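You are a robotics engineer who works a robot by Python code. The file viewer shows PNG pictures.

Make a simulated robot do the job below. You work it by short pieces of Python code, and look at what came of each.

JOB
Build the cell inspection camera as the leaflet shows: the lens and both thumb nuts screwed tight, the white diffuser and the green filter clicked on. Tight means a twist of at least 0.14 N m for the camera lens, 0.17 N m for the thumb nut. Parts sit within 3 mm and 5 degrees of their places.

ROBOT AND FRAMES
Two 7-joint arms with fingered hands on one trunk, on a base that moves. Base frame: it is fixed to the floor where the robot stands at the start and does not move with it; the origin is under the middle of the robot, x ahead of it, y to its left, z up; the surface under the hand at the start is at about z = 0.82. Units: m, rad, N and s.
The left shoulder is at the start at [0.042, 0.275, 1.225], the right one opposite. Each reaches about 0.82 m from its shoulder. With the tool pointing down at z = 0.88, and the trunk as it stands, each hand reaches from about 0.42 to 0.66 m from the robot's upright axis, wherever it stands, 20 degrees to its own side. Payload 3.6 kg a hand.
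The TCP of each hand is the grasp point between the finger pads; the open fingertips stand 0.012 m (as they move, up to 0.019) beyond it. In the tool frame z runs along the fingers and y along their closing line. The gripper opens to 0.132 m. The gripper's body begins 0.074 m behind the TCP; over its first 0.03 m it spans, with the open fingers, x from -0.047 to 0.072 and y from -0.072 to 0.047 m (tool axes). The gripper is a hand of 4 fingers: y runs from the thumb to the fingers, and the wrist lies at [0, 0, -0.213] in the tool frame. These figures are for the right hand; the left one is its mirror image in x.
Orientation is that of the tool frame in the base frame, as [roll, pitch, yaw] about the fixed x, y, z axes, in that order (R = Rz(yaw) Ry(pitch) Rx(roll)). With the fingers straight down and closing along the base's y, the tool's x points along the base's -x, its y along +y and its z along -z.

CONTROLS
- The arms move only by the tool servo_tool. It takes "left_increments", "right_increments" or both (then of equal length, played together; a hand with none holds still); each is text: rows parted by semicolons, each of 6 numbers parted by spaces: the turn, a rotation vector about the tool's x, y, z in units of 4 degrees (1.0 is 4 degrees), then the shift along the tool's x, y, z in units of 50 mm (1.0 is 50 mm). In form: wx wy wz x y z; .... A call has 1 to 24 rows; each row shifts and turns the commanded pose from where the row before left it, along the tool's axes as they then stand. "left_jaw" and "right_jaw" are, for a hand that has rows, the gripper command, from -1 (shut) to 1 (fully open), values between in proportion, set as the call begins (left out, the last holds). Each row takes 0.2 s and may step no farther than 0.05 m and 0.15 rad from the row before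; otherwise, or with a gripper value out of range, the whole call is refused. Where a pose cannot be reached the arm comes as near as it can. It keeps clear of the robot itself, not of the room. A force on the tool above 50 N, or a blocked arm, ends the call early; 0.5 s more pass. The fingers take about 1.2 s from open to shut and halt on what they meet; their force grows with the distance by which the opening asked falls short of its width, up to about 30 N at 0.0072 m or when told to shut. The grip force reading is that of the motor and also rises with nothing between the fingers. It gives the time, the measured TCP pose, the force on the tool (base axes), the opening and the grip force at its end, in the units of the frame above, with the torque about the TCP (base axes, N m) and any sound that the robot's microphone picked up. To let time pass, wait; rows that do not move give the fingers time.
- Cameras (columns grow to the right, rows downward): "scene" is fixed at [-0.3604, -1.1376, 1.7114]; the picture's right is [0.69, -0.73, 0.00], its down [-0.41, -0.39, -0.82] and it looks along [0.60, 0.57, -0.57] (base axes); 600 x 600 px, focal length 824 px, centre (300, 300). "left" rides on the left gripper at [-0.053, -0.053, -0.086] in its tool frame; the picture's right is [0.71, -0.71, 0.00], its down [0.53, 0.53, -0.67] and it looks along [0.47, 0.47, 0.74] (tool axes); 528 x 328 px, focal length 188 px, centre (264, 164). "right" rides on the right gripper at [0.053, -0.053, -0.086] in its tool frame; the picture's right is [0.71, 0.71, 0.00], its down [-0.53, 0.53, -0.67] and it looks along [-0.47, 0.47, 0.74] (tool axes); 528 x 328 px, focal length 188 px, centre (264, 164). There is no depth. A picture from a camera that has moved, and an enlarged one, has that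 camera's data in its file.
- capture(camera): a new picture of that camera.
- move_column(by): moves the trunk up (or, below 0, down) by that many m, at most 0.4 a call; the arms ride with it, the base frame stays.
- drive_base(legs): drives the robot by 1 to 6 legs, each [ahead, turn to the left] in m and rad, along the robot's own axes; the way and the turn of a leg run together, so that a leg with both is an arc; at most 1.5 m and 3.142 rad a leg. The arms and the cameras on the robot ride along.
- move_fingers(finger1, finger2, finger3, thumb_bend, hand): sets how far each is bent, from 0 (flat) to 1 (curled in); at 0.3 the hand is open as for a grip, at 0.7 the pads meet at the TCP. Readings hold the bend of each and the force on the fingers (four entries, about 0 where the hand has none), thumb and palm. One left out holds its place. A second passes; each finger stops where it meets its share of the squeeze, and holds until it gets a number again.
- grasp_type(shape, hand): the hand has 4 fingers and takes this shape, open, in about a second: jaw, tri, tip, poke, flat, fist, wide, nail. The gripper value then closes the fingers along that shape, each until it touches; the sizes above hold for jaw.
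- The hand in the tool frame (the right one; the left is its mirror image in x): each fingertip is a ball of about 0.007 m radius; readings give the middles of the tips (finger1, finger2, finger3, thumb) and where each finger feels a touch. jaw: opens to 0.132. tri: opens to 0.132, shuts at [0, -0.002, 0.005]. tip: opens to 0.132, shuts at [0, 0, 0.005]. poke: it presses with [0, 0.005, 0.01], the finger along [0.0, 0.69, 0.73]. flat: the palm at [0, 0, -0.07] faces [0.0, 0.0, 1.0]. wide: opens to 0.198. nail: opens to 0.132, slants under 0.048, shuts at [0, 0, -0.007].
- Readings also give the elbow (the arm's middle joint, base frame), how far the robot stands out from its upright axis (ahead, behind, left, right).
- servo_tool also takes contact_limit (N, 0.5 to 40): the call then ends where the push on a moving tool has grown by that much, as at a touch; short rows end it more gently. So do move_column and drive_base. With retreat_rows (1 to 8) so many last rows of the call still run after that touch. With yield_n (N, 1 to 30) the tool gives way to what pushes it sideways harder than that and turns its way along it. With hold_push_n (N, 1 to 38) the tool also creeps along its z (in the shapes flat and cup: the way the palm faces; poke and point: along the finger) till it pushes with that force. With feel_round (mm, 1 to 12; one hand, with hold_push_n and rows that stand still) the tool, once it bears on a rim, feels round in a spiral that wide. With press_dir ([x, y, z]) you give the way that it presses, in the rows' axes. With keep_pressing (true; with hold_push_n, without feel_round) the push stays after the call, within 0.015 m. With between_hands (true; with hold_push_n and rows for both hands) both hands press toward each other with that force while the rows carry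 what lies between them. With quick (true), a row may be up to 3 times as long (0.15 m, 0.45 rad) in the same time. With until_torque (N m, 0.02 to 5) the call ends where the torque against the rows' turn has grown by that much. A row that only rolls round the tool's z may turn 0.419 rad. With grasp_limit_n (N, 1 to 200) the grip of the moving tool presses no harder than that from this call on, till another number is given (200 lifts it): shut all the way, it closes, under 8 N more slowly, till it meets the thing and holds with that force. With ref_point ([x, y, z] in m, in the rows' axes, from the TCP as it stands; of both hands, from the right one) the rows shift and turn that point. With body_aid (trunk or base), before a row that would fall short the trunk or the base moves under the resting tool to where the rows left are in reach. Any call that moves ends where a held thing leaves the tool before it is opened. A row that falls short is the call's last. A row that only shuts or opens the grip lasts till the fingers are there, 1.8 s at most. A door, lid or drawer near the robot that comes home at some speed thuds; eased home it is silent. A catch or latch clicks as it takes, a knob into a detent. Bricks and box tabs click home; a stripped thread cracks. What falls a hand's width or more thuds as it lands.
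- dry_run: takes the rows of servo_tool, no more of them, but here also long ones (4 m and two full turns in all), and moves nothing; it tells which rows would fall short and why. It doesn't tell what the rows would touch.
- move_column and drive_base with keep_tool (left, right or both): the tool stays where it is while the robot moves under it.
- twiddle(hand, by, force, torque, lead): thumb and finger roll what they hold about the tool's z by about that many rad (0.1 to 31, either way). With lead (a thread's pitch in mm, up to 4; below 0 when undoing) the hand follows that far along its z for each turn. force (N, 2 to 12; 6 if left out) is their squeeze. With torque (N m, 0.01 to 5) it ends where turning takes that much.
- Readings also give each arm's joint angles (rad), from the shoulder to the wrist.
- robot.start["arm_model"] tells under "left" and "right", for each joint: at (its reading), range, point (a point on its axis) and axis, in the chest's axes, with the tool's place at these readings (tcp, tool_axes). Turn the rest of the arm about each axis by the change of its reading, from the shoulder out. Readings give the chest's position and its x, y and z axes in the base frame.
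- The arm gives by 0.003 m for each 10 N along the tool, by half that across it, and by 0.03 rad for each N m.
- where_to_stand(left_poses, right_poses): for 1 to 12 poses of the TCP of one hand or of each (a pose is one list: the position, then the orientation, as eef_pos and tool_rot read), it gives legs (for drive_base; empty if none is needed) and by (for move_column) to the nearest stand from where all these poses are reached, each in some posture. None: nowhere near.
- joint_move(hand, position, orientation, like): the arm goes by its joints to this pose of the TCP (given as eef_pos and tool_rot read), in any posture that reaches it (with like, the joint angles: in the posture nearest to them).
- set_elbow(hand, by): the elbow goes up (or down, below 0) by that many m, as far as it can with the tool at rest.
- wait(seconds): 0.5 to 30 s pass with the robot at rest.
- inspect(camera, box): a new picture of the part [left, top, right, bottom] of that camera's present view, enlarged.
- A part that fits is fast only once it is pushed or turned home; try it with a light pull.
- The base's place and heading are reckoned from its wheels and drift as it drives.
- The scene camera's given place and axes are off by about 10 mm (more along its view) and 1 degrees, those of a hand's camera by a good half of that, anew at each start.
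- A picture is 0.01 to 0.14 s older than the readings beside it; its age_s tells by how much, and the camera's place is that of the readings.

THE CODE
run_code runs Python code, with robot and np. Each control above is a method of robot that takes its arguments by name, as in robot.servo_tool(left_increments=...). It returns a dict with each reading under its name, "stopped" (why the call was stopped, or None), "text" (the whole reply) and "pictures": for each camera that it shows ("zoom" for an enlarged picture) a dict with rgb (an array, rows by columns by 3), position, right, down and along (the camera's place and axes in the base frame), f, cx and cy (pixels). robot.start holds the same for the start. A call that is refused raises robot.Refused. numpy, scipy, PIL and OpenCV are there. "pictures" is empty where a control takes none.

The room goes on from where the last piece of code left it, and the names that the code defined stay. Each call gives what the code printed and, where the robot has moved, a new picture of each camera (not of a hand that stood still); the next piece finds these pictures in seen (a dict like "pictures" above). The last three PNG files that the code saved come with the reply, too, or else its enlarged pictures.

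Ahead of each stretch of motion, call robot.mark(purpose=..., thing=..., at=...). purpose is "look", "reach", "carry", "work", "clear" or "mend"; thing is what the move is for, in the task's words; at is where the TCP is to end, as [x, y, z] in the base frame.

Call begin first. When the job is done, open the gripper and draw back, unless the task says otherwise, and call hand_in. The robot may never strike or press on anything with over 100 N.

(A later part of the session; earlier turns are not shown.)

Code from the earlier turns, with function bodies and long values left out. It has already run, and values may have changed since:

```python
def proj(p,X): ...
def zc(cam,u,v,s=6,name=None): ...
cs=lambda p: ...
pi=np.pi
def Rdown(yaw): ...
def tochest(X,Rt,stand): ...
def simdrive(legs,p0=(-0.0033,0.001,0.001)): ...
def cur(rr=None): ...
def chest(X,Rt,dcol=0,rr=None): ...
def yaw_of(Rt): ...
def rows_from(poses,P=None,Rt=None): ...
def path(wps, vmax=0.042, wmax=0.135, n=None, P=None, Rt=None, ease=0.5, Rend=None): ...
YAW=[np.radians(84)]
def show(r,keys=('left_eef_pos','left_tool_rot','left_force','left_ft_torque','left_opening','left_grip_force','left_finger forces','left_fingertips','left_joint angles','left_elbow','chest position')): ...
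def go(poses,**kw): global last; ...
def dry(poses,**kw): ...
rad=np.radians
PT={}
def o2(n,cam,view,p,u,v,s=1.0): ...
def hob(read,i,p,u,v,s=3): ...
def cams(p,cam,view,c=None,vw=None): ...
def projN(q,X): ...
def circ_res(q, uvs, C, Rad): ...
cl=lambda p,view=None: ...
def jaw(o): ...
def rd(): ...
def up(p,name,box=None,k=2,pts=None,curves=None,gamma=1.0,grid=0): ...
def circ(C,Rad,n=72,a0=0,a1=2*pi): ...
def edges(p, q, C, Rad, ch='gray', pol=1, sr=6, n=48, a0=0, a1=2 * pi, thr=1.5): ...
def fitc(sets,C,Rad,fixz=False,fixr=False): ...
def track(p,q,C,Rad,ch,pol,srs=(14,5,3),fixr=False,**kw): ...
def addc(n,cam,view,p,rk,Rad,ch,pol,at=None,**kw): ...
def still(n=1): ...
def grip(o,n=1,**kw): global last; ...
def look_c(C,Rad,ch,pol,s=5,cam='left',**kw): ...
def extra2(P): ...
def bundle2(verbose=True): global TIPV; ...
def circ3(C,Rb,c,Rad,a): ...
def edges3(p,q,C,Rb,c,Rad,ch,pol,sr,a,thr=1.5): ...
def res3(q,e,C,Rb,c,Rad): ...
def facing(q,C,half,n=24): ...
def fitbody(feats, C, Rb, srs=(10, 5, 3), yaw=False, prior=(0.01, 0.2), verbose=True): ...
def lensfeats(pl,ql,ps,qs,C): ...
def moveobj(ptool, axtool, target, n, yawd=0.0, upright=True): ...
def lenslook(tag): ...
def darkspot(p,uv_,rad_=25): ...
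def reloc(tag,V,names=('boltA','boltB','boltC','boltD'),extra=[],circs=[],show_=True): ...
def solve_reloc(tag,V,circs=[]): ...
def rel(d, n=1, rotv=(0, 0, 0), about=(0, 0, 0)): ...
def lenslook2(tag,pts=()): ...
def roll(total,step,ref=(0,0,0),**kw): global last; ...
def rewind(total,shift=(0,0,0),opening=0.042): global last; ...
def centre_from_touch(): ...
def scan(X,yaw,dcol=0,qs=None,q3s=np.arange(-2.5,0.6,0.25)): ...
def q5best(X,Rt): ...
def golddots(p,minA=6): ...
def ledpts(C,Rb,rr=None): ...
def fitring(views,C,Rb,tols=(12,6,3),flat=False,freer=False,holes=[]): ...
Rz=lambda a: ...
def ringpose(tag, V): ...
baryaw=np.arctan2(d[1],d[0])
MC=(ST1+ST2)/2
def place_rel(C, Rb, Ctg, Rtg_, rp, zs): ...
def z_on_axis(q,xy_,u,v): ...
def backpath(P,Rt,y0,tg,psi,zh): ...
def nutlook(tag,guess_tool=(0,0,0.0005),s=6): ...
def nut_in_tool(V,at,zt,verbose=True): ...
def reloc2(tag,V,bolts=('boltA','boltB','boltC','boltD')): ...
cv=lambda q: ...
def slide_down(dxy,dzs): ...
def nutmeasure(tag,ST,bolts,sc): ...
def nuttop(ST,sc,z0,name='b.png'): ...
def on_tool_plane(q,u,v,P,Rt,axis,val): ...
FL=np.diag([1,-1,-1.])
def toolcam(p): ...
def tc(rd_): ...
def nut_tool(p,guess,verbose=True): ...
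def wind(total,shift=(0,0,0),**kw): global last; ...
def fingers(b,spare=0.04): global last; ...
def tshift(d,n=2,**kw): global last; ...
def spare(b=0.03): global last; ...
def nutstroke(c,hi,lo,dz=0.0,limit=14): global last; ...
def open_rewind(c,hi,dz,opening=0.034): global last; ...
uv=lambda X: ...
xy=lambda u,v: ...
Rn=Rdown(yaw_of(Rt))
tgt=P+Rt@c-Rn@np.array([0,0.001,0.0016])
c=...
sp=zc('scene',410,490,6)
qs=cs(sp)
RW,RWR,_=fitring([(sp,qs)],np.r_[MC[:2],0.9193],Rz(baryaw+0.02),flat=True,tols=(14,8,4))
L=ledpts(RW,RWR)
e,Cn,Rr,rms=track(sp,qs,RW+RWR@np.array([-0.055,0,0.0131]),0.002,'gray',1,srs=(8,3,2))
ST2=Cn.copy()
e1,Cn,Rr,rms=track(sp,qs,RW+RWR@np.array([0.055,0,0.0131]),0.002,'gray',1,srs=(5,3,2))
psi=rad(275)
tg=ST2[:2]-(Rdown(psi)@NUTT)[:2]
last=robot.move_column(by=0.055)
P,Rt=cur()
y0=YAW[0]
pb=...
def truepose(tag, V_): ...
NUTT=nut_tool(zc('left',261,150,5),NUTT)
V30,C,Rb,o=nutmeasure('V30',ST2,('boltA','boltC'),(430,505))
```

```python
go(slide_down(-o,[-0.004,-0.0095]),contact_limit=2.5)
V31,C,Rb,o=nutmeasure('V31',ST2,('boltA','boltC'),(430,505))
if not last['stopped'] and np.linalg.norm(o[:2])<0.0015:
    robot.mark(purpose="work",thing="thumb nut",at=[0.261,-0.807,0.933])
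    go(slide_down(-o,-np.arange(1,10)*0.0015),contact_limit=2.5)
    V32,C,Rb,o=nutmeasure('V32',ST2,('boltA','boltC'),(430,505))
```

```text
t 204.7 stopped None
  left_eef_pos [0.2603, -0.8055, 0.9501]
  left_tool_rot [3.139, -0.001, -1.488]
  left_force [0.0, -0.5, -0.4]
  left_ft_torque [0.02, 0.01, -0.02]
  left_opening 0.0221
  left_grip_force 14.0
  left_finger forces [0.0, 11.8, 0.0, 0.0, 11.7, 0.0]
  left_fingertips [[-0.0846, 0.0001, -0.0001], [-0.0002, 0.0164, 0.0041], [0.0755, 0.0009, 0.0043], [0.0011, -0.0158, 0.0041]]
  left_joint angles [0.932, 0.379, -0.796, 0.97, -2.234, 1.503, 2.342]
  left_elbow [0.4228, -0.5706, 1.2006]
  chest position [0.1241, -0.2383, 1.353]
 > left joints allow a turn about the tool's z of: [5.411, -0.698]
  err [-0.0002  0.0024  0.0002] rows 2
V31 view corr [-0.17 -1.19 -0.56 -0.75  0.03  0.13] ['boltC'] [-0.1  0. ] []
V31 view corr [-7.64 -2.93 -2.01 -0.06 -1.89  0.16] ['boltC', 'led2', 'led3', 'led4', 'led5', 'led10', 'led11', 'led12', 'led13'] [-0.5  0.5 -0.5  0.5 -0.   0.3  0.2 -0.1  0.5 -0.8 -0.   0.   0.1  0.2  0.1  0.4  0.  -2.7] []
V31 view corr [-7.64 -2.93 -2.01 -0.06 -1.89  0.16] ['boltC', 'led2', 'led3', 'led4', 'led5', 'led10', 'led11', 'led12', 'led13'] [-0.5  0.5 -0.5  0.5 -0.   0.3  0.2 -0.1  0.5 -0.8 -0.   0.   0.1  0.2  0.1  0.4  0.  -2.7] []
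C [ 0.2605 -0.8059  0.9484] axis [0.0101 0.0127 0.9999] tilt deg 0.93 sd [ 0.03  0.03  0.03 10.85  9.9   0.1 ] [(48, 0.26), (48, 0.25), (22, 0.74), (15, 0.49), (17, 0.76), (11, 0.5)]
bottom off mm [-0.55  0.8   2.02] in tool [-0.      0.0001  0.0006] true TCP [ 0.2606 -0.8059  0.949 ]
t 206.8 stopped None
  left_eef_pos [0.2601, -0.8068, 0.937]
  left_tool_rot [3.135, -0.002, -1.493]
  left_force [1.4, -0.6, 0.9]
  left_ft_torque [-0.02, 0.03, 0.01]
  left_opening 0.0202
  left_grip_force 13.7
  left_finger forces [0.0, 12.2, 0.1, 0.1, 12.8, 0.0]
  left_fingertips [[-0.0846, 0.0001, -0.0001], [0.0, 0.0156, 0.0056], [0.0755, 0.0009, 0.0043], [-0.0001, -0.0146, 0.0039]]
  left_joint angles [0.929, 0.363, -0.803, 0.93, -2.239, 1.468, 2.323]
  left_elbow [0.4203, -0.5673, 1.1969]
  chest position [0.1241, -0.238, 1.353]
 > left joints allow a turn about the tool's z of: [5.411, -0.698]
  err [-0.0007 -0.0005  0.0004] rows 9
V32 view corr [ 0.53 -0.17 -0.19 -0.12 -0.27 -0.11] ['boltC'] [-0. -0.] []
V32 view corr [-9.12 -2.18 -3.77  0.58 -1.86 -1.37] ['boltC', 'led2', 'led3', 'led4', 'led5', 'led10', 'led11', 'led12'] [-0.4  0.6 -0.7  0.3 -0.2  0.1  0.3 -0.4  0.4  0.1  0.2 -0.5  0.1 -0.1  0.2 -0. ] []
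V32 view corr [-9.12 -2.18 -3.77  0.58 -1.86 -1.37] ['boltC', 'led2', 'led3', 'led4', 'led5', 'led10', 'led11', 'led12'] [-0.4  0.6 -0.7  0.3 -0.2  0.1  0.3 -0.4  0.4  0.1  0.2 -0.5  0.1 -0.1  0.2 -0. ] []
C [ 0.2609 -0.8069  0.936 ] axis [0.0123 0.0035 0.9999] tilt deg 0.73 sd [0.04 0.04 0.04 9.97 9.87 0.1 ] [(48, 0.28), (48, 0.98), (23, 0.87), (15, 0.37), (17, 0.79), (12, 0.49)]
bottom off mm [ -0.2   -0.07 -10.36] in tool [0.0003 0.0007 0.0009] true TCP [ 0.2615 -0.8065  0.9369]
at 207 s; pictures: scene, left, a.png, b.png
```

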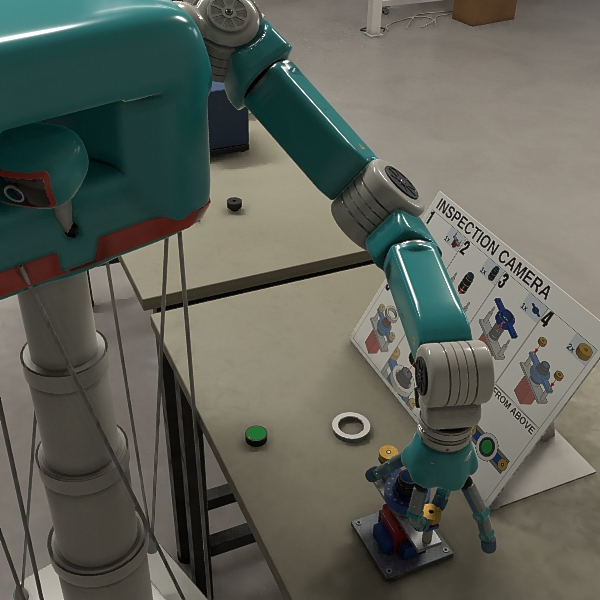

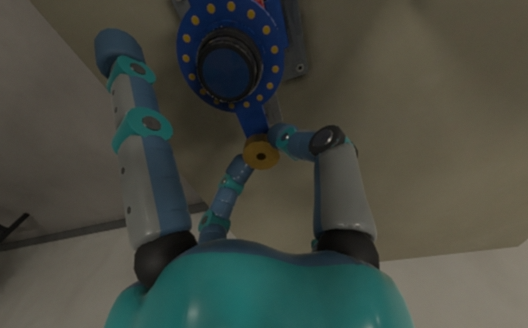

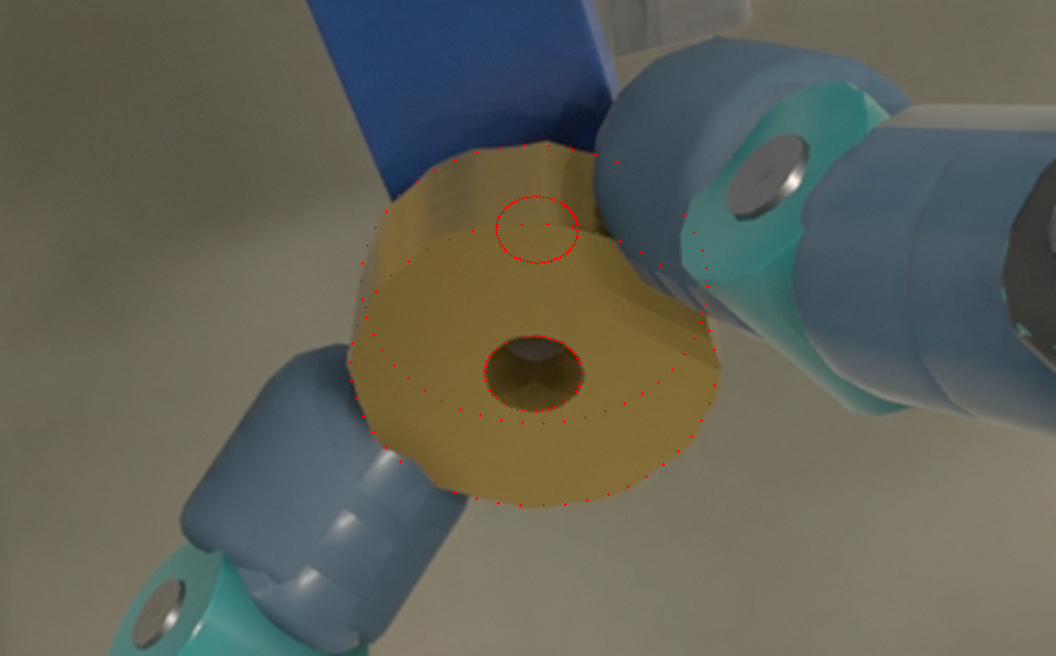

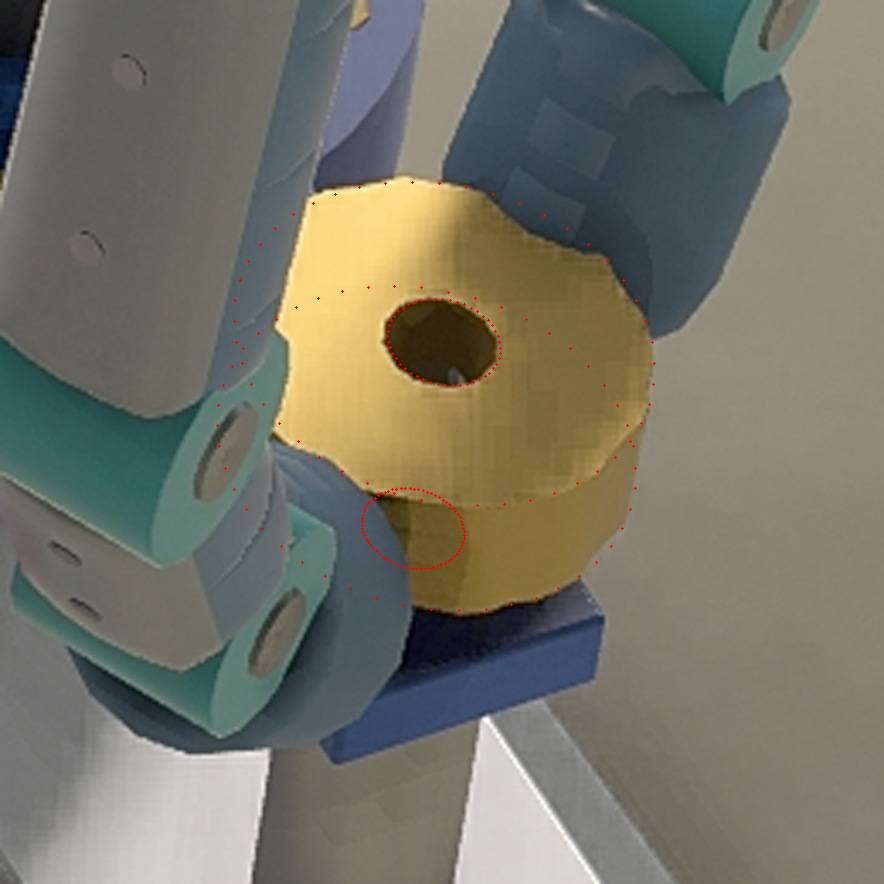

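```python
spare(0.0)
c=nut_tool(zc('left',261,150,5),(0,0.0005,0.0005));print('nut in tool (held)',c)
def studdepth(c):
    pn=zc('left',260,148,6);q=toolcam(pn);c=nut_tool(pn,c);up(pn,'a.png',k=1.6,gamma=.7,curves=[projN(q,circ(FL@c,0.00328))]);print('nut in tool',c);return c
if min(last['left_finger forces'][1],last['left_finger forces'][4])>9 and min(abs(last['left_fingertips'][0][0]),last['left_fingertips'][2][0])>0.09:
    roll(5.2,0.3,ref=(c[0],c[1],0),hold_push_n=1.5,until_torque=0.12)
    c=studdepth(c)
    up(zc('scene',420,500,6),'b.png',k=1.5,gamma=.7);
```

```text
t 207.8 stopped None
  left_eef_pos [0.2603, -0.8069, 0.9368]
  left_force [1.1, -2.3, 1.9]
  left_ft_torque [-0.02, 0.04, -0.03]
  left_opening 0.0734
  left_grip_force 12.3
  left_bend [0.14, 0.64, 0.07, 0.64]
  left_finger forces [0.0, 12.4, 0.0, 0.0, 12.7, 0.1]
  left_fingertips [[-0.0878, 0.0006, -0.0018], [0.0, 0.0156, 0.0056], [0.0945, 0.0004, -0.0077], [-0.0001, -0.0146, 0.0039]]
  touch [None, [-0.0005, 0.0123, 0.005], None, [-0.0004, -0.012, 0.0047]]
nut in tool (held) [0.0001 0.0003 0.    ]
at 208 s; pictures: scene, left, 407_zoom.png
```

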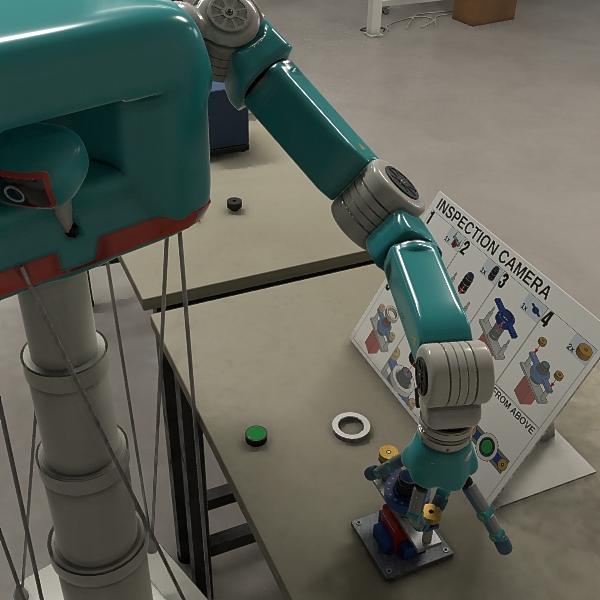

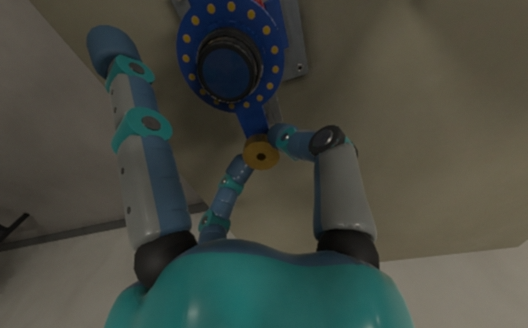

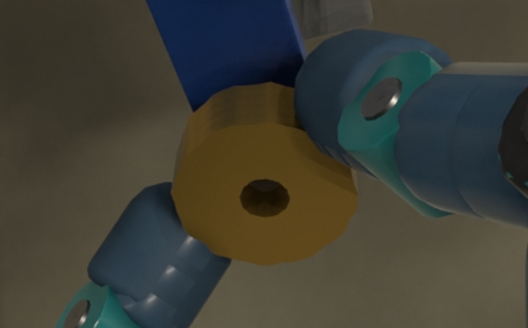

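```python
roll(5.2,0.3,ref=(c[0],c[1],0),hold_push_n=1.5,until_torque=0.12)
c=studdepth(c)
up(zc('scene',420,500,6),'b.png',k=1.5,gamma=.7);
```

```text
t 211.9 stopped None
  left_eef_pos [0.2595, -0.8071, 0.9353]
  left_tool_rot [3.139, 0.002, -0.403]
  left_force [0.9, -2.9, 2.1]
  left_ft_torque [-0.04, 0.0, 0.02]
  left_opening 0.0761
  left_grip_force 12.8
  left_finger forces [0.0, 13.9, 0.0, 0.0, 12.1, 0.0]
  left_fingertips [[-0.0888, -0.0002, -0.0029], [0.0, 0.0156, 0.0056], [0.0973, -0.0006, -0.0091], [-0.0001, -0.0146, 0.0039]]
  left_joint angles [1.134, 0.478, -1.344, 0.934, -1.766, 1.227, -2.758]
  left_elbow [0.4309, -0.5955, 1.2527]
  chest position [0.1242, -0.2383, 1.353]
 > left joints allow a turn about the tool's z of: [0.175, -5.934]
  turned 5.198 touch [None, [-0.0001, 0.0118, 0.0046], None, [-0.0006, -0.0116, 0.0041]]
nut in tool [-0.0003  0.     -0.0003]
at 212 s; pictures: scene, left, a.png, b.png
```

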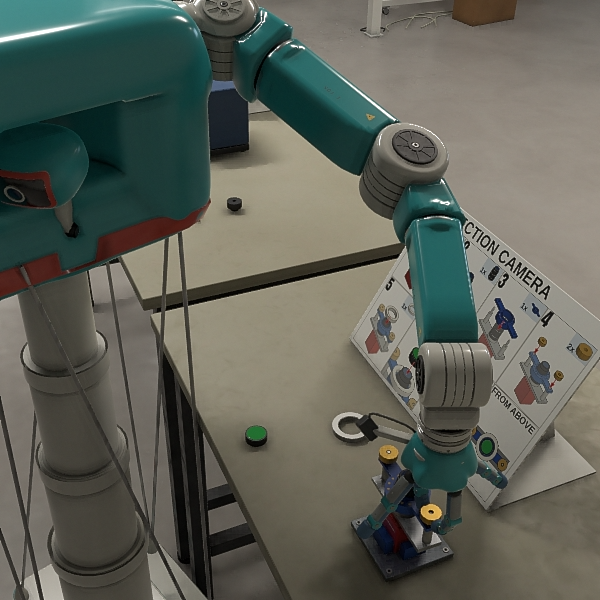

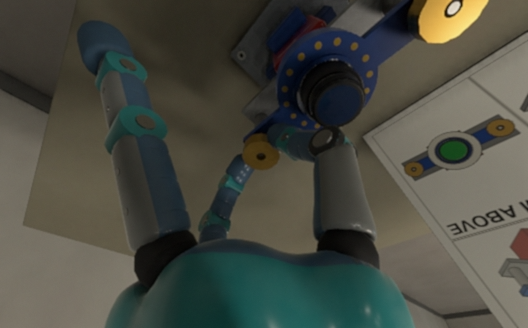

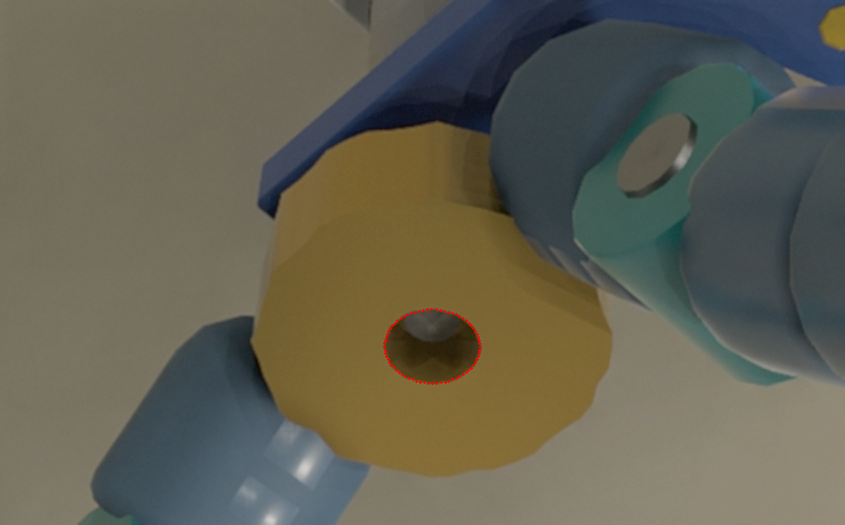

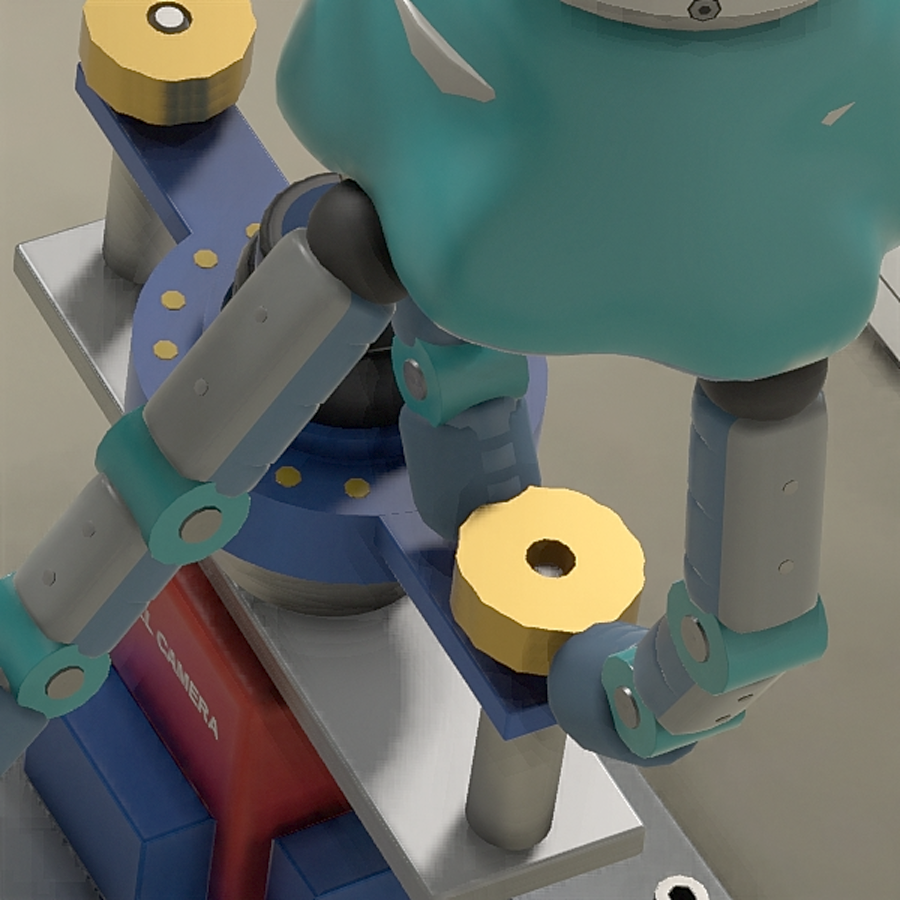

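```python
def hop_rewind(c,hi,dz,opening=0.033,lift=0.010):
    global last
    n=int(np.ceil(abs(rad(hi)-YAW[0])/0.415));w=-(rad(hi)-YAW[0])/n/np.radians(4)
    y0=yaw_of(cur()[1]);q7=last['left_joint angles'][6]
    rows=['0 0 0 0 0 0','0 0 0 %.5f %.5f %.5f'%tuple(np.array([c[0],c[1],-lift])/0.05)]+['0 0 %.5f 0 0 0'%w]*n+['0 0 0 0 0 %.5f'%((lift+dz)/0.05)]
    last=robot.servo_tool(left_increments='; '.join(rows),left_jaw=jaw(opening))
    dq=last['left_joint angles'][6]-q7;dy=yaw_of(cur()[1])-y0;dy+=2*pi*np.round((dq-dy)/(2*pi));YAW[0]+=dy
    show(last,keys=('left_eef_pos','left_tool_rot','left_force','left_opening','left_finger forces','left_fingertips'))
    c=nut_tool(zc('left',261,150,5),(0,0,0.0008));print('nut in tool (open)',c);return c
def stroke2(c,limit=18,step=0.3,hi=294,lo=-18,ut=0.11):
    c=hop_rewind((c[0],c[1]),hi,float(np.clip(c[2]-0.0002,-0.002,0.002)))
    if last['stopped'] or np.hypot(c[0],c[1])>0.005: return c,False
    tshift(np.array([c[0],c[1]-0.0006,np.clip(c[2]-0.0006,-0.0015,0.0015)]),n=5,left_jaw=-1,grasp_limit_n=limit)
    spare(0.0)
    c=nut_tool(zc('left',261,150,5),(0,0.0005,0.0005));print('nut in tool (held)',c)
    ff=last['left_finger forces'];ft=last['left_fingertips']
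    if min(ff[1],ff[4])<9 or min(-ft[0][0],ft[2][0])<0.085 or abs(c[0])>0.002: return c,False
    roll(YAW[0]-rad(lo),step,ref=(c[0],c[1],0),until_torque=ut)
    c=studdepth(c);return c,not last['stopped']
print(np.degrees(YAW[0]))
for k in range(2):
    c,ok=stroke2(c)
    if not ok: break
up(zc('scene',420,500,6),'b.png',k=1.5,gamma=.7);
```

```text
-23.090199143772153
t 216.4 stopped None
  left_eef_pos [0.2596, -0.8071, 0.9351]
  left_tool_rot [3.137, 0.003, -1.147]
  left_force [-0.9, 0.0, 0.3]
  left_opening 0.0329
  left_finger forces [0.0, 0.1, 0.1, 0.0, 0.0, 0.1]
  left_fingertips [[-0.0946, -0.0003, -0.0081], [0.0002, 0.0237, 0.0046], [0.0946, 0.001, -0.0081], [0.0003, -0.0228, 0.0044]]
 > left joints allow a turn about the tool's z of: [5.76, -0.349]
nut in tool (open) [0.0004 0.0003 0.0001]
t 218.4 stopped None
  left_eef_pos [0.2608, -0.8068, 0.9364]
  left_force [1.5, 0.3, -0.1]
  left_ft_torque [0.04, -0.01, 0.02]
  left_opening 0.0212
  left_grip_force 17.6
  left_bend [0.26, 0.64, 0.17, 0.64]
  left_finger forces [0.0, 15.8, 0.0, 0.1, 16.7, 0.0]
  left_fingertips [[-0.0774, 0.0008, 0.0024], [0.0, 0.0172, 0.0051], [0.0845, -0.0009, -0.0002], [0.0, -0.0148, 0.0046]]
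 > left joints allow a turn about the tool's z of: [5.76, -0.349]
  touch [None, [-0.0005, 0.0131, 0.0047], None, [0.0012, -0.0112, 0.0044]]
t 219.4 stopped None
  left_eef_pos [0.2608, -0.8068, 0.9365]
  left_force [1.5, 0.4, 1.0]
  left_ft_torque [-0.03, -0.01, 0.01]
  left_opening 0.0814
  left_grip_force 16.5
  left_bend [0.06, 0.64, 0.08, 0.64]
  left_finger forces [0.0, 15.7, 0.0, 0.0, 16.7, 0.0]
  left_fingertips [[-0.0946, 0.0004, -0.0073], [0.0, 0.0172, 0.0051], [0.0944, 0.0008, -0.0074], [0.0, -0.0148, 0.0046]]
  touch [None, [-0.001, 0.013, 0.0046], None, [0.0015, -0.0107, 0.0041]]
nut in tool (held) [0.0003 0.001  0.0011]
t 223.6 stopped None
  left_eef_pos [0.2612, -0.8062, 0.9367]
  left_tool_rot [-3.141, 0.001, -0.322]
  left_force [0.4, -0.2, -0.6]
  left_ft_torque [-0.01, 0.01, 0.04]
  left_opening 0.0847
  left_grip_force 17.0
  left_finger forces [0.1, 16.7, 0.0, 0.0, 16.8, 0.1]
  left_fingertips [[-0.0965, 0.0003, -0.01], [0.0, 0.0172, 0.0051], [0.0958, -0.0004, -0.0103], [0.0, -0.0148, 0.0046]]
  left_joint angles [1.141, 0.478, -1.368, 0.927, -1.745, 1.215, -2.677]
  left_elbow [0.4317, -0.5991, 1.2571]
  chest position [0.1236, -0.2383, 1.3534]
 > left joints allow a turn about the tool's z of: [0.349, -5.76]
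  turned 5.454 touch [None, [0.0004, 0.0139, 0.0049], None, [0.0004, -0.012, 0.0041]]
nut in tool [0.0003 0.0008 0.001 ]
t 228.1 stopped None
  left_eef_pos [0.2591, -0.8064, 0.9348]
  left_tool_rot [3.138, 0.003, -1.151]
  left_force [-0.4, 0.3, 0.6]
  left_opening 0.0325
  left_finger forces [0.0, 0.0, 0.0, 0.0, 0.0, 0.0]
  left_fingertips [[-0.0953, 0.0005, -0.0079], [-0.0006, 0.0232, 0.0048], [0.0934, 0.0002, -0.007], [0.0006, -0.023, 0.005]]
 > left joints allow a turn about the tool's z of: [5.76, -0.349]
nut in tool (open) [ 0.0001 -0.0004  0.0006]
t 229.5 stopped None
  left_eef_pos [0.261, -0.8068, 0.9359]
  left_force [0.8, 0.7, -0.3]
  left_ft_torque [0.02, 0.0, -0.03]
  left_opening 0.0209
  left_grip_force 17.6
  left_bend [0.17, 0.65, 0.18, 0.63]
  left_finger forces [0.0, 15.7, 0.0, 0.1, 15.8, 0.1]
  left_fingertips [[-0.0856, 0.0005, -0.0009], [-0.0004, 0.0156, 0.0046], [0.0831, 0.0002, 0.0012], [-0.0006, -0.0161, 0.0049]]
 > left joints allow a turn about the tool's z of: [5.76, -0.349]
  touch [None, [-0.0005, 0.0118, 0.0051], None, [0.0002, -0.0112, 0.0055]]
t 230.4 stopped None
  left_eef_pos [0.261, -0.8068, 0.9358]
  left_force [0.6, -1.4, 0.1]
  left_ft_torque [0.0, -0.03, -0.03]
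  left_opening 0.0824
  left_grip_force 15.7
  left_bend [0.06, 0.65, 0.13, 0.63]
  left_finger forces [0.0, 15.8, 0.0, 0.0, 15.8, 0.0]
  left_fingertips [[-0.0948, 0.0002, -0.0078], [-0.0004, 0.0156, 0.0046], [0.0876, 0.0003, -0.0029], [-0.0006, -0.0161, 0.0049]]
  touch [None, [-0.0004, 0.0122, 0.0051], None, [0.0006, -0.0117, 0.0042]]
nut in tool (held) [-0.0001 -0.0001  0.0001]
t 235.1 stopped None
  left_eef_pos [0.2609, -0.8069, 0.9356]
  left_tool_rot [-3.139, 0.002, -0.323]
  left_force [2.1, 0.0, 0.2]
  left_ft_torque [-0.03, 0.01, -0.01]
  left_opening 0.0843
  left_grip_force 15.4
  left_finger forces [0.1, 15.4, 0.0, 0.1, 16.2, 0.1]
  left_fingertips [[-0.0965, -0.0004, -0.0095], [-0.0004, 0.0156, 0.0046], [0.0902, -0.0003, -0.0033], [-0.0006, -0.0161, 0.0049]]
  left_joint angles [1.141, 0.476, -1.365, 0.925, -1.745, 1.218, -2.683]
  left_elbow [0.431, -0.5966, 1.2572]
  chest position [0.1243, -0.238, 1.3535]
 > left joints allow a turn about the tool's z of: [0.349, -5.76]
  turned 5.454 touch [None, [-0.0001, 0.0124, 0.004], None, [0.0, -0.0124, 0.0051]]
nut in tool [-0.0004 -0.0004  0.0002]
at 235 s; pictures: scene, left, a.png, b.png
```

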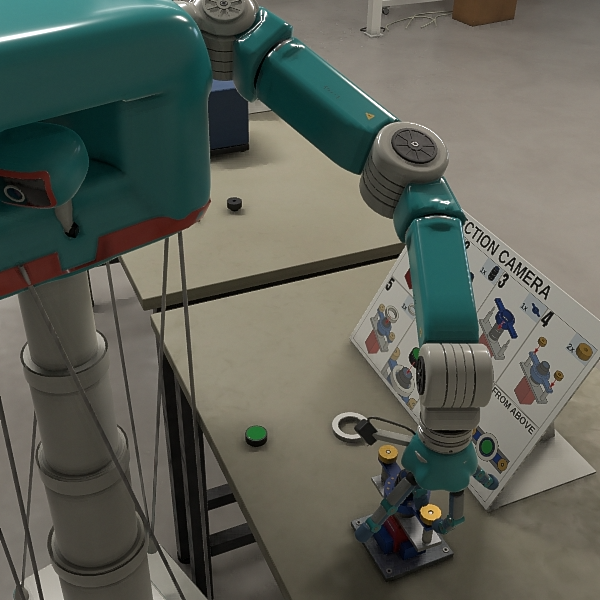

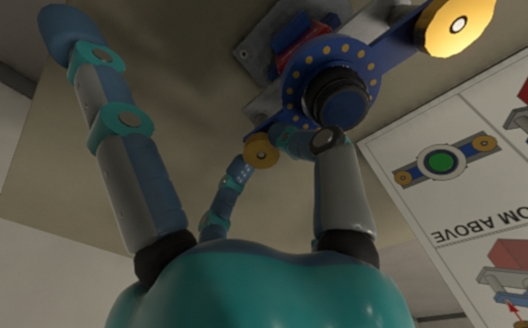

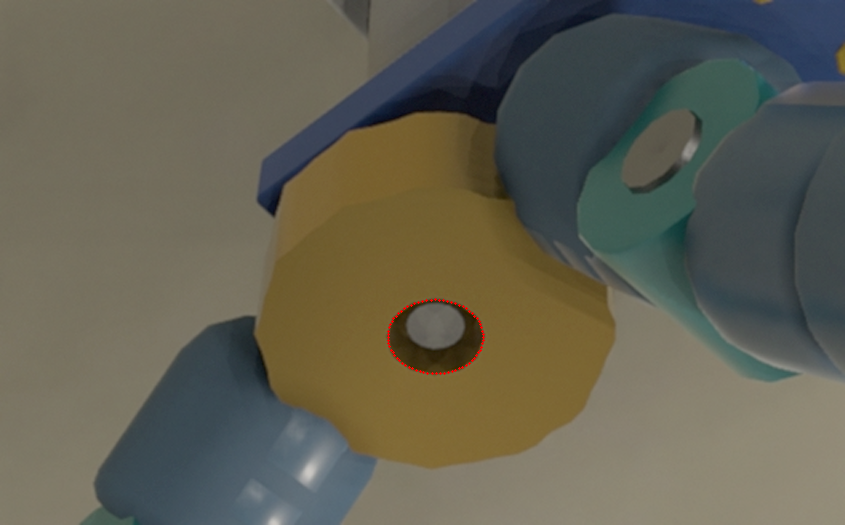

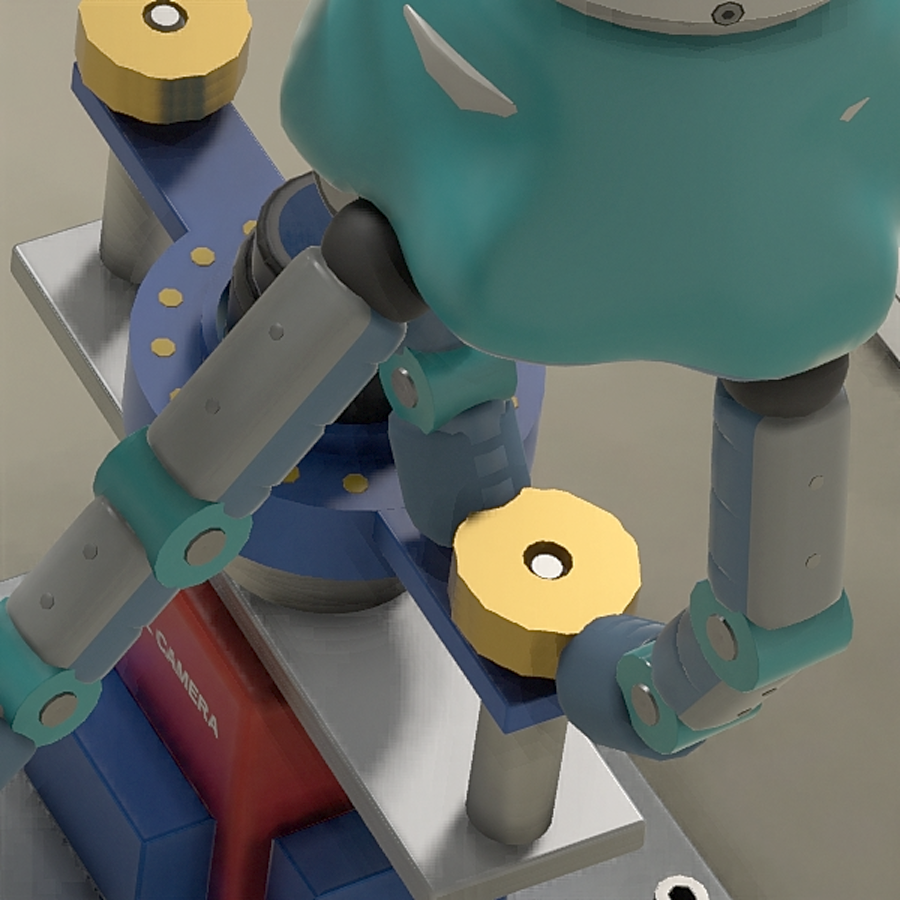

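```python
c,ok=stroke2(c,limit=20)
def stud_vs_nut(c):
    pn=zc('left',260,148,6);q=toolcam(pn)
    e,Cs,Rr,rms=track(pn,q,FL@(c+[0,0,0.0003]),0.002,'gray',1,srs=(8,4,3),fixr=True);X=FL@z_on_axis(q,FL@c,*proj(q,Cs))
    print('stud top under nut top mm',round((X[2]-c[2])*1000,2),round(rms,2),len(e))
stud_vs_nut(c)
```

```text
t 240.3 stopped None
  left_eef_pos [0.2594, -0.8061, 0.9365]
  left_tool_rot [3.14, 0.004, -1.159]
  left_force [-0.3, 0.2, -0.2]
  left_opening 0.0348
  left_finger forces [0.0, 0.0, 0.1, 0.0, 0.1, 0.0]
  left_fingertips [[-0.0944, -0.0002, -0.0079], [-0.0008, 0.0228, 0.0057], [0.0957, -0.0007, -0.0091], [-0.0002, -0.0229, 0.005]]
 > left joints allow a turn about the tool's z of: [5.76, -0.349]
nut in tool (open) [0.0006 0.0002 0.0021]
t 241.8 stopped None
  left_eef_pos [0.2599, -0.8071, 0.9347]
  left_force [1.4, -2.3, 0.4]
  left_ft_torque [-0.01, -0.01, 0.01]
  left_opening 0.0229
  left_grip_force 20.1
  left_bend [0.16, 0.65, 0.14, 0.63]
  left_finger forces [0.1, 14.4, 0.0, 0.0, 14.1, 0.1]
  left_fingertips [[-0.0863, 0.0, -0.0009], [-0.0003, 0.016, 0.0043], [0.088, 0.0004, -0.0031], [0.0004, -0.0158, 0.0038]]
 > left joints allow a turn about the tool's z of: [5.76, -0.349]
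  touch [None, [-0.0012, 0.0128, 0.0044], None, [-0.0006, -0.0119, 0.004]]
t 242.7 stopped None
  left_eef_pos [0.26, -0.8071, 0.9348]
  left_force [1.2, -2.1, -0.8]
  left_ft_torque [0.0, -0.02, 0.02]
  left_opening 0.0854
  left_grip_force 17.1
  left_bend [0.01, 0.65, 0.0, 0.64]
  left_finger forces [0.0, 17.3, 0.0, 0.0, 16.7, 0.0]
  left_fingertips [[-0.0982, -0.0006, -0.0106], [-0.0003, 0.016, 0.0043], [0.0994, 0.0013, -0.0123], [-0.0008, -0.015, 0.004]]
  touch [None, [-0.0004, 0.0134, 0.0043], None, [-0.0006, -0.0113, 0.0044]]
nut in tool (held) [-0.0025  0.0001 -0.0007]
stud top under nut top mm 1.18 0.2 48
at 243 s; pictures: scene, left, 430_zoom.png, 433_zoom.png, 434_zoom.png
```

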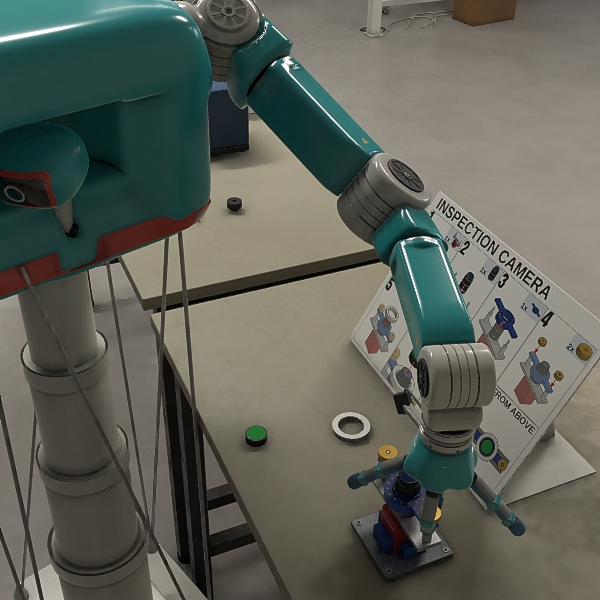

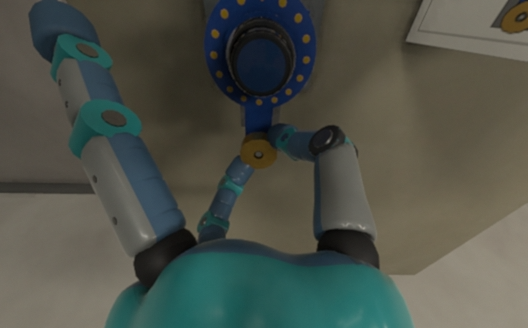

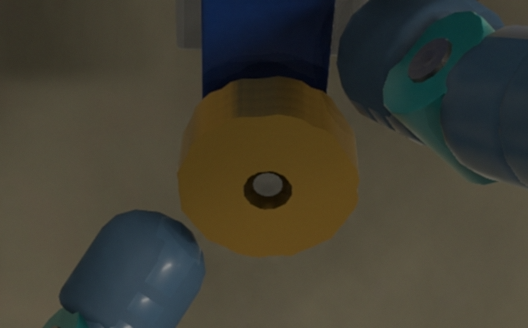

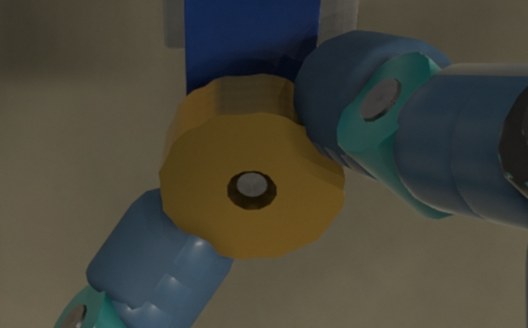

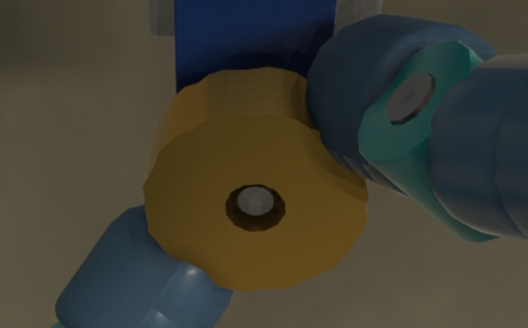

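```python
roll(YAW[0]-rad(-18),0.3,ref=(-0.0024,0.0001,0),until_torque=0.11)
c=studdepth(c);stud_vs_nut(c)
```

```text
t 247.1 stopped None
  left_eef_pos [0.263, -0.8062, 0.9357]
  left_tool_rot [-3.141, 0.001, -0.318]
  left_force [1.6, -3.5, 0.8]
  left_ft_torque [-0.03, 0.0, 0.01]
  left_opening 0.0852
  left_grip_force 17.5
  left_finger forces [0.0, 18.8, 0.0, 0.0, 16.6, 0.0]
  left_fingertips [[-0.0982, -0.0006, -0.0106], [-0.0003, 0.016, 0.0043], [0.0981, 0.0, -0.0122], [-0.0008, -0.015, 0.004]]
  left_joint angles [1.141, 0.485, -1.372, 0.934, -1.744, 1.213, -2.674]
  left_elbow [0.432, -0.5977, 1.2548]
  chest position [0.125, -0.2378, 1.3522]
 > left joints allow a turn about the tool's z of: [0.349, -5.76]
  turned 5.442 touch [None, [-0.0006, 0.0118, 0.0031], None, [-0.0012, -0.0105, 0.0035]]
nut in tool [-0.0035  0.0004 -0.0004]
stud top under nut top mm 0.35 0.26 48
at 247 s; pictures: scene, left, a.png
```

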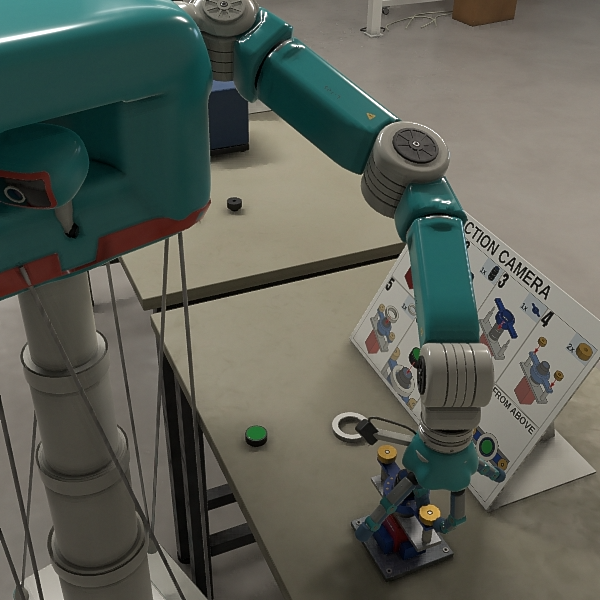

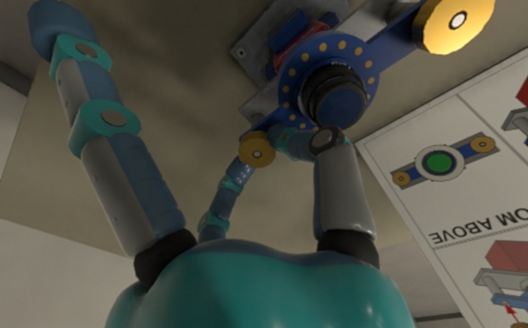

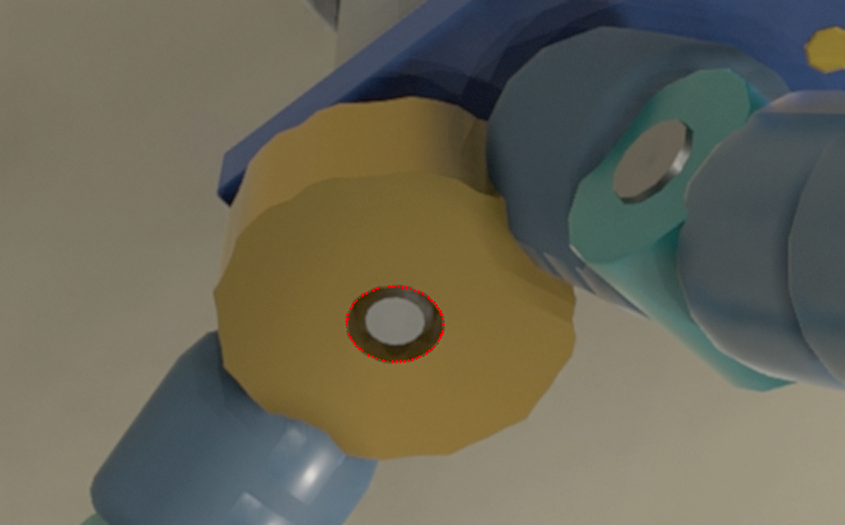

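```python
c=hop_rewind((c[0],c[1]),294,-0.0005)
tshift(np.array([c[0],c[1]-0.0006,np.clip(c[2]-0.0008,-0.0015,0.001)]),n=6,left_jaw=-1,grasp_limit_n=30)
spare(0.0)
c=nut_tool(zc('left',261,150,5),(0,0.0005,0.0005));print('nut in tool (held)',c)
def rollrows(steps,ref,**kw):
    global last
    y0=yaw_of(cur()[1]);q7=last['left_joint angles'][6]
    last=robot.servo_tool(left_increments='; '.join('0 0 %.5f 0 0 0'%(s/np.radians(4)) for s in steps),ref_point=[float(x) for x in ref],**kw)
    dq=last['left_joint angles'][6]-q7;dy=yaw_of(cur()[1])-y0;dy+=2*pi*np.round((dq-dy)/(2*pi));YAW[0]+=dy
    show(last);print('  turned',round(-dy,3),'touch',last.get('left_touch'))
ff=last['left_finger forces'];ft=last['left_fingertips']
if min(ff[1],ff[4])>20 and min(-ft[0][0],ft[2][0])>0.085 and abs(c[0])<0.002:
    rollrows([0.3]*9+[0.2,0.15]+[0.1]*9,(c[0],c[1],0),until_torque=0.15)
    c=studdepth(c);stud_vs_nut(c)
```

```text
t 251.5 stopped None
  left_eef_pos [0.2584, -0.8042, 0.9334]
  left_tool_rot [3.141, 0.004, -1.149]
  left_force [0.3, -1.0, 0.4]
  left_opening 0.0324
  left_finger forces [0.0, 0.0, 0.0, 0.1, 0.0, 0.0]
  left_fingertips [[-0.0971, -0.0003, -0.0097], [-0.0001, 0.0233, 0.0043], [0.0961, 0.0, -0.0104], [0.0005, -0.023, 0.0044]]
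 > left joints allow a turn about the tool's z of: [5.76, -0.349]
nut in tool (open) [ 0.0033 -0.0001  0.0013]
t 253.2 stopped None
  left_eef_pos [0.2612, -0.8073, 0.9341]
  left_force [1.4, 0.5, -0.2]
  left_ft_torque [0.01, -0.01, 0.02]
  left_opening 0.0212
  left_grip_force 30.0
  left_bend [0.18, 0.65, 0.18, 0.64]
  left_finger forces [0.1, 26.0, 0.0, 0.1, 27.8, 0.1]
  left_fingertips [[-0.0837, -0.0003, -0.0009], [0.0005, 0.0166, 0.0045], [0.0856, 0.0002, 0.0], [0.0001, -0.0139, 0.0046]]
 > left joints allow a turn about the tool's z of: [5.76, -0.349]
  touch [None, [-0.0001, 0.0133, 0.0039], None, [0.0, -0.0111, 0.0044]]
t 254.1 stopped None
  left_eef_pos [0.2612, -0.8074, 0.9342]
  left_force [1.4, 0.6, -0.3]
  left_ft_torque [-0.01, 0.01, 0.01]
  left_opening 0.0855
  left_grip_force 27.0
  left_bend [0.0, 0.65, 0.0, 0.64]
  left_finger forces [0.0, 25.9, 0.0, 0.0, 28.0, 0.1]
  left_fingertips [[-0.0984, 0.0001, -0.0127], [0.0005, 0.0166, 0.0045], [0.098, 0.0007, -0.0123], [0.0001, -0.0139, 0.0046]]
  touch [None, [0.0, 0.0123, 0.0042], None, [-0.0003, -0.0112, 0.0047]]
nut in tool (held) [-0.0006  0.001   0.0003]
t 258.6 stopped None
  left_eef_pos [0.2597, -0.8075, 0.9335]
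  left_tool_rot [-3.137, -0.001, 1.183]
  left_force [1.1, 1.8, -0.2]
  left_ft_torque [0.01, -0.02, 0.01]
  left_opening 0.0856
  left_grip_force 27.6
  left_finger forces [0.0, 27.9, 0.0, 0.0, 27.0, 0.0]
  left_fingertips [[-0.0984, 0.0001, -0.0127], [-0.0001, 0.0169, 0.0035], [0.098, 0.0007, -0.0123], [0.0001, -0.0139, 0.0046]]
  left_joint angles [1.11, 0.463, -1.292, 0.916, -1.808, 1.25, -1.187]
  left_elbow [0.4296, -0.5928, 1.247]
  chest position [0.1253, -0.2379, 1.3533]
 > left joints allow a turn about the tool's z of: [1.745, -4.363]
  turned 3.949 touch [None, [-0.0001, 0.0133, 0.0038], None, [0.0, -0.011, 0.0046]]
nut in tool [-0.0002  0.0013  0.0007]
stud top under nut top mm -0.22 0.47 48
at 259 s; pictures: scene, left, a.png
```

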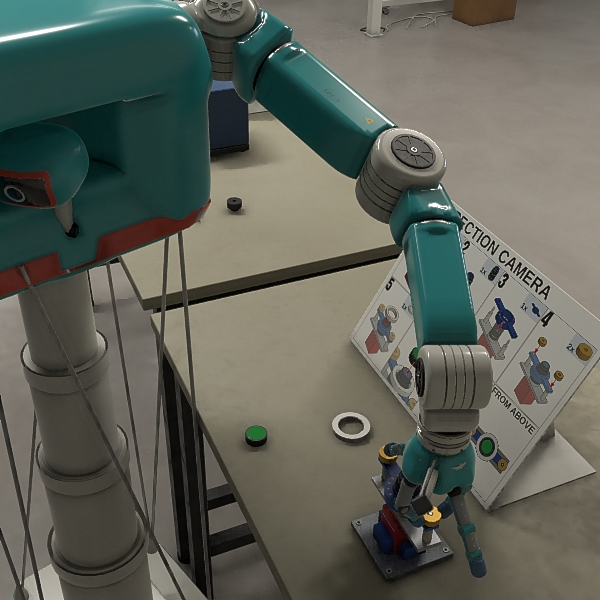

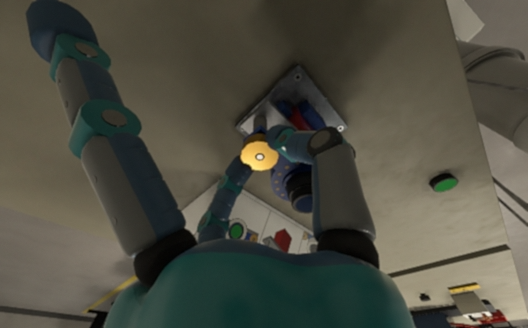

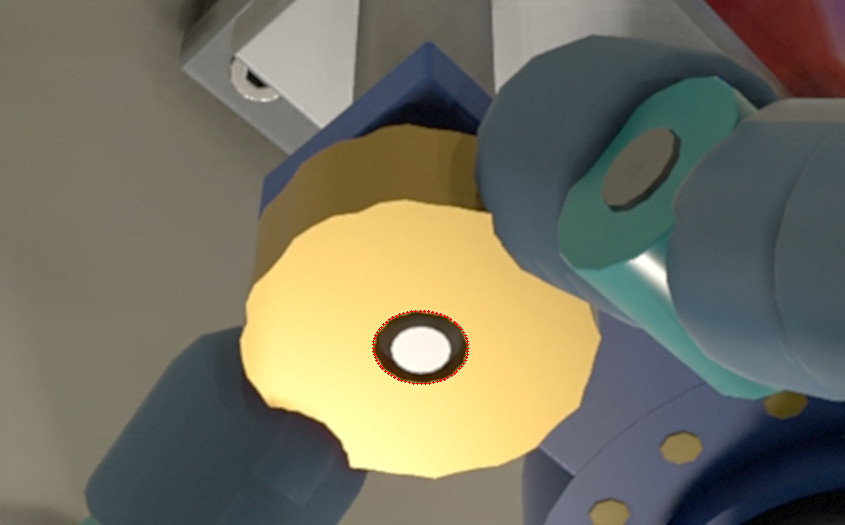

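```python
import inspect as _i
c=np.array([-0.0002,0.0013,0.0007])
robot.mark(purpose='work',thing='second thumb nut',at=[0.2597,-0.8075,0.9335])
rollrows([0.08]*8+[0.06]*2+[0,0],(c[0],c[1],0))
```

```text
t 261.1 stopped None
  left_eef_pos [0.2598, -0.8067, 0.9321]
  left_tool_rot [3.14, -0.001, 0.426]
  left_force [0.1, 1.5, -0.3]
  left_ft_torque [0.0, 0.0, 0.15]
  left_opening 0.0856
  left_grip_force 28.1
  left_finger forces [0.1, 27.8, 0.0, 0.1, 28.9, 0.0]
  left_fingertips [[-0.0984, 0.0001, -0.0127], [-0.0001, 0.0169, 0.0035], [0.098, 0.0007, -0.0123], [0.0001, -0.0139, 0.0046]]
  left_joint angles [1.129, 0.473, -1.344, 0.927, -1.773, 1.229, -1.929]
  left_elbow [0.4267, -0.5945, 1.2534]
  chest position [0.1252, -0.2378, 1.3533]
 > left joints allow a turn about the tool's z of: [1.047, -5.061]
  turned 0.757 touch [None, [0.0004, 0.0134, 0.0037], None, [0.0003, -0.0103, 0.0044]]
at 261 s; pictures: scene, left
```

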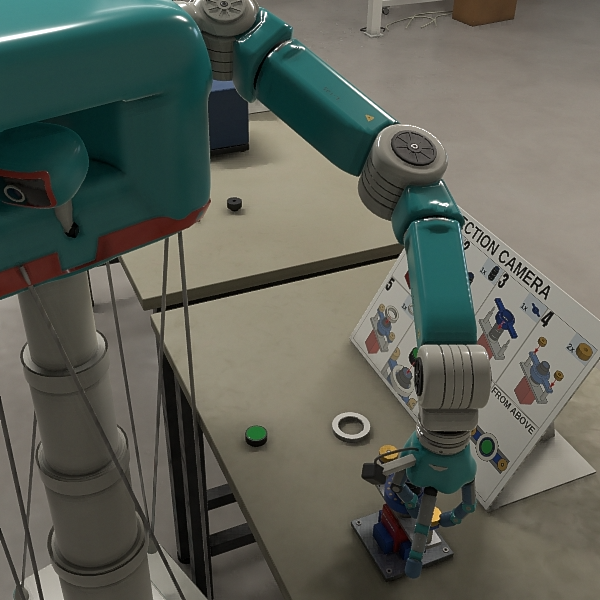

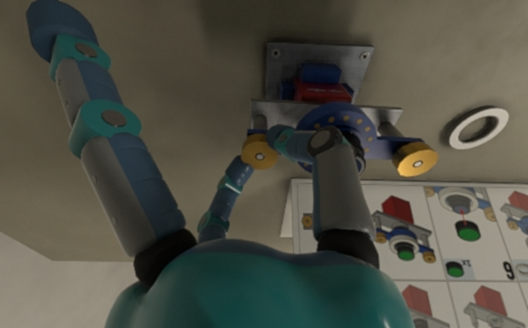

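```python
rollrows([0.05]*4+[0,0,0],(c[0],c[1],0))
```

```text
t 262.6 stopped None
  left_eef_pos [0.2597, -0.8067, 0.932]
  left_tool_rot [-3.141, 0.002, 0.227]
  left_force [0.5, 1.3, 0.1]
  left_ft_torque [-0.02, 0.0, 0.19]
  left_opening 0.0856
  left_grip_force 29.0
  left_finger forces [0.0, 28.2, 0.0, 0.0, 29.7, 0.0]
  left_fingertips [[-0.0984, 0.0001, -0.0127], [-0.0001, 0.0169, 0.0035], [0.098, 0.0007, -0.0123], [0.0001, -0.0139, 0.0046]]
  left_joint angles [1.133, 0.475, -1.354, 0.927, -1.763, 1.22, -2.129]
  left_elbow [0.4283, -0.5961, 1.2518]
  chest position [0.125, -0.2376, 1.3533]
 > left joints allow a turn about the tool's z of: [0.873, -5.236]
  turned 0.199 touch [None, [0.0, 0.0129, 0.0038], None, [0.0002, -0.0107, 0.0041]]
at 263 s; pictures: scene, left
```

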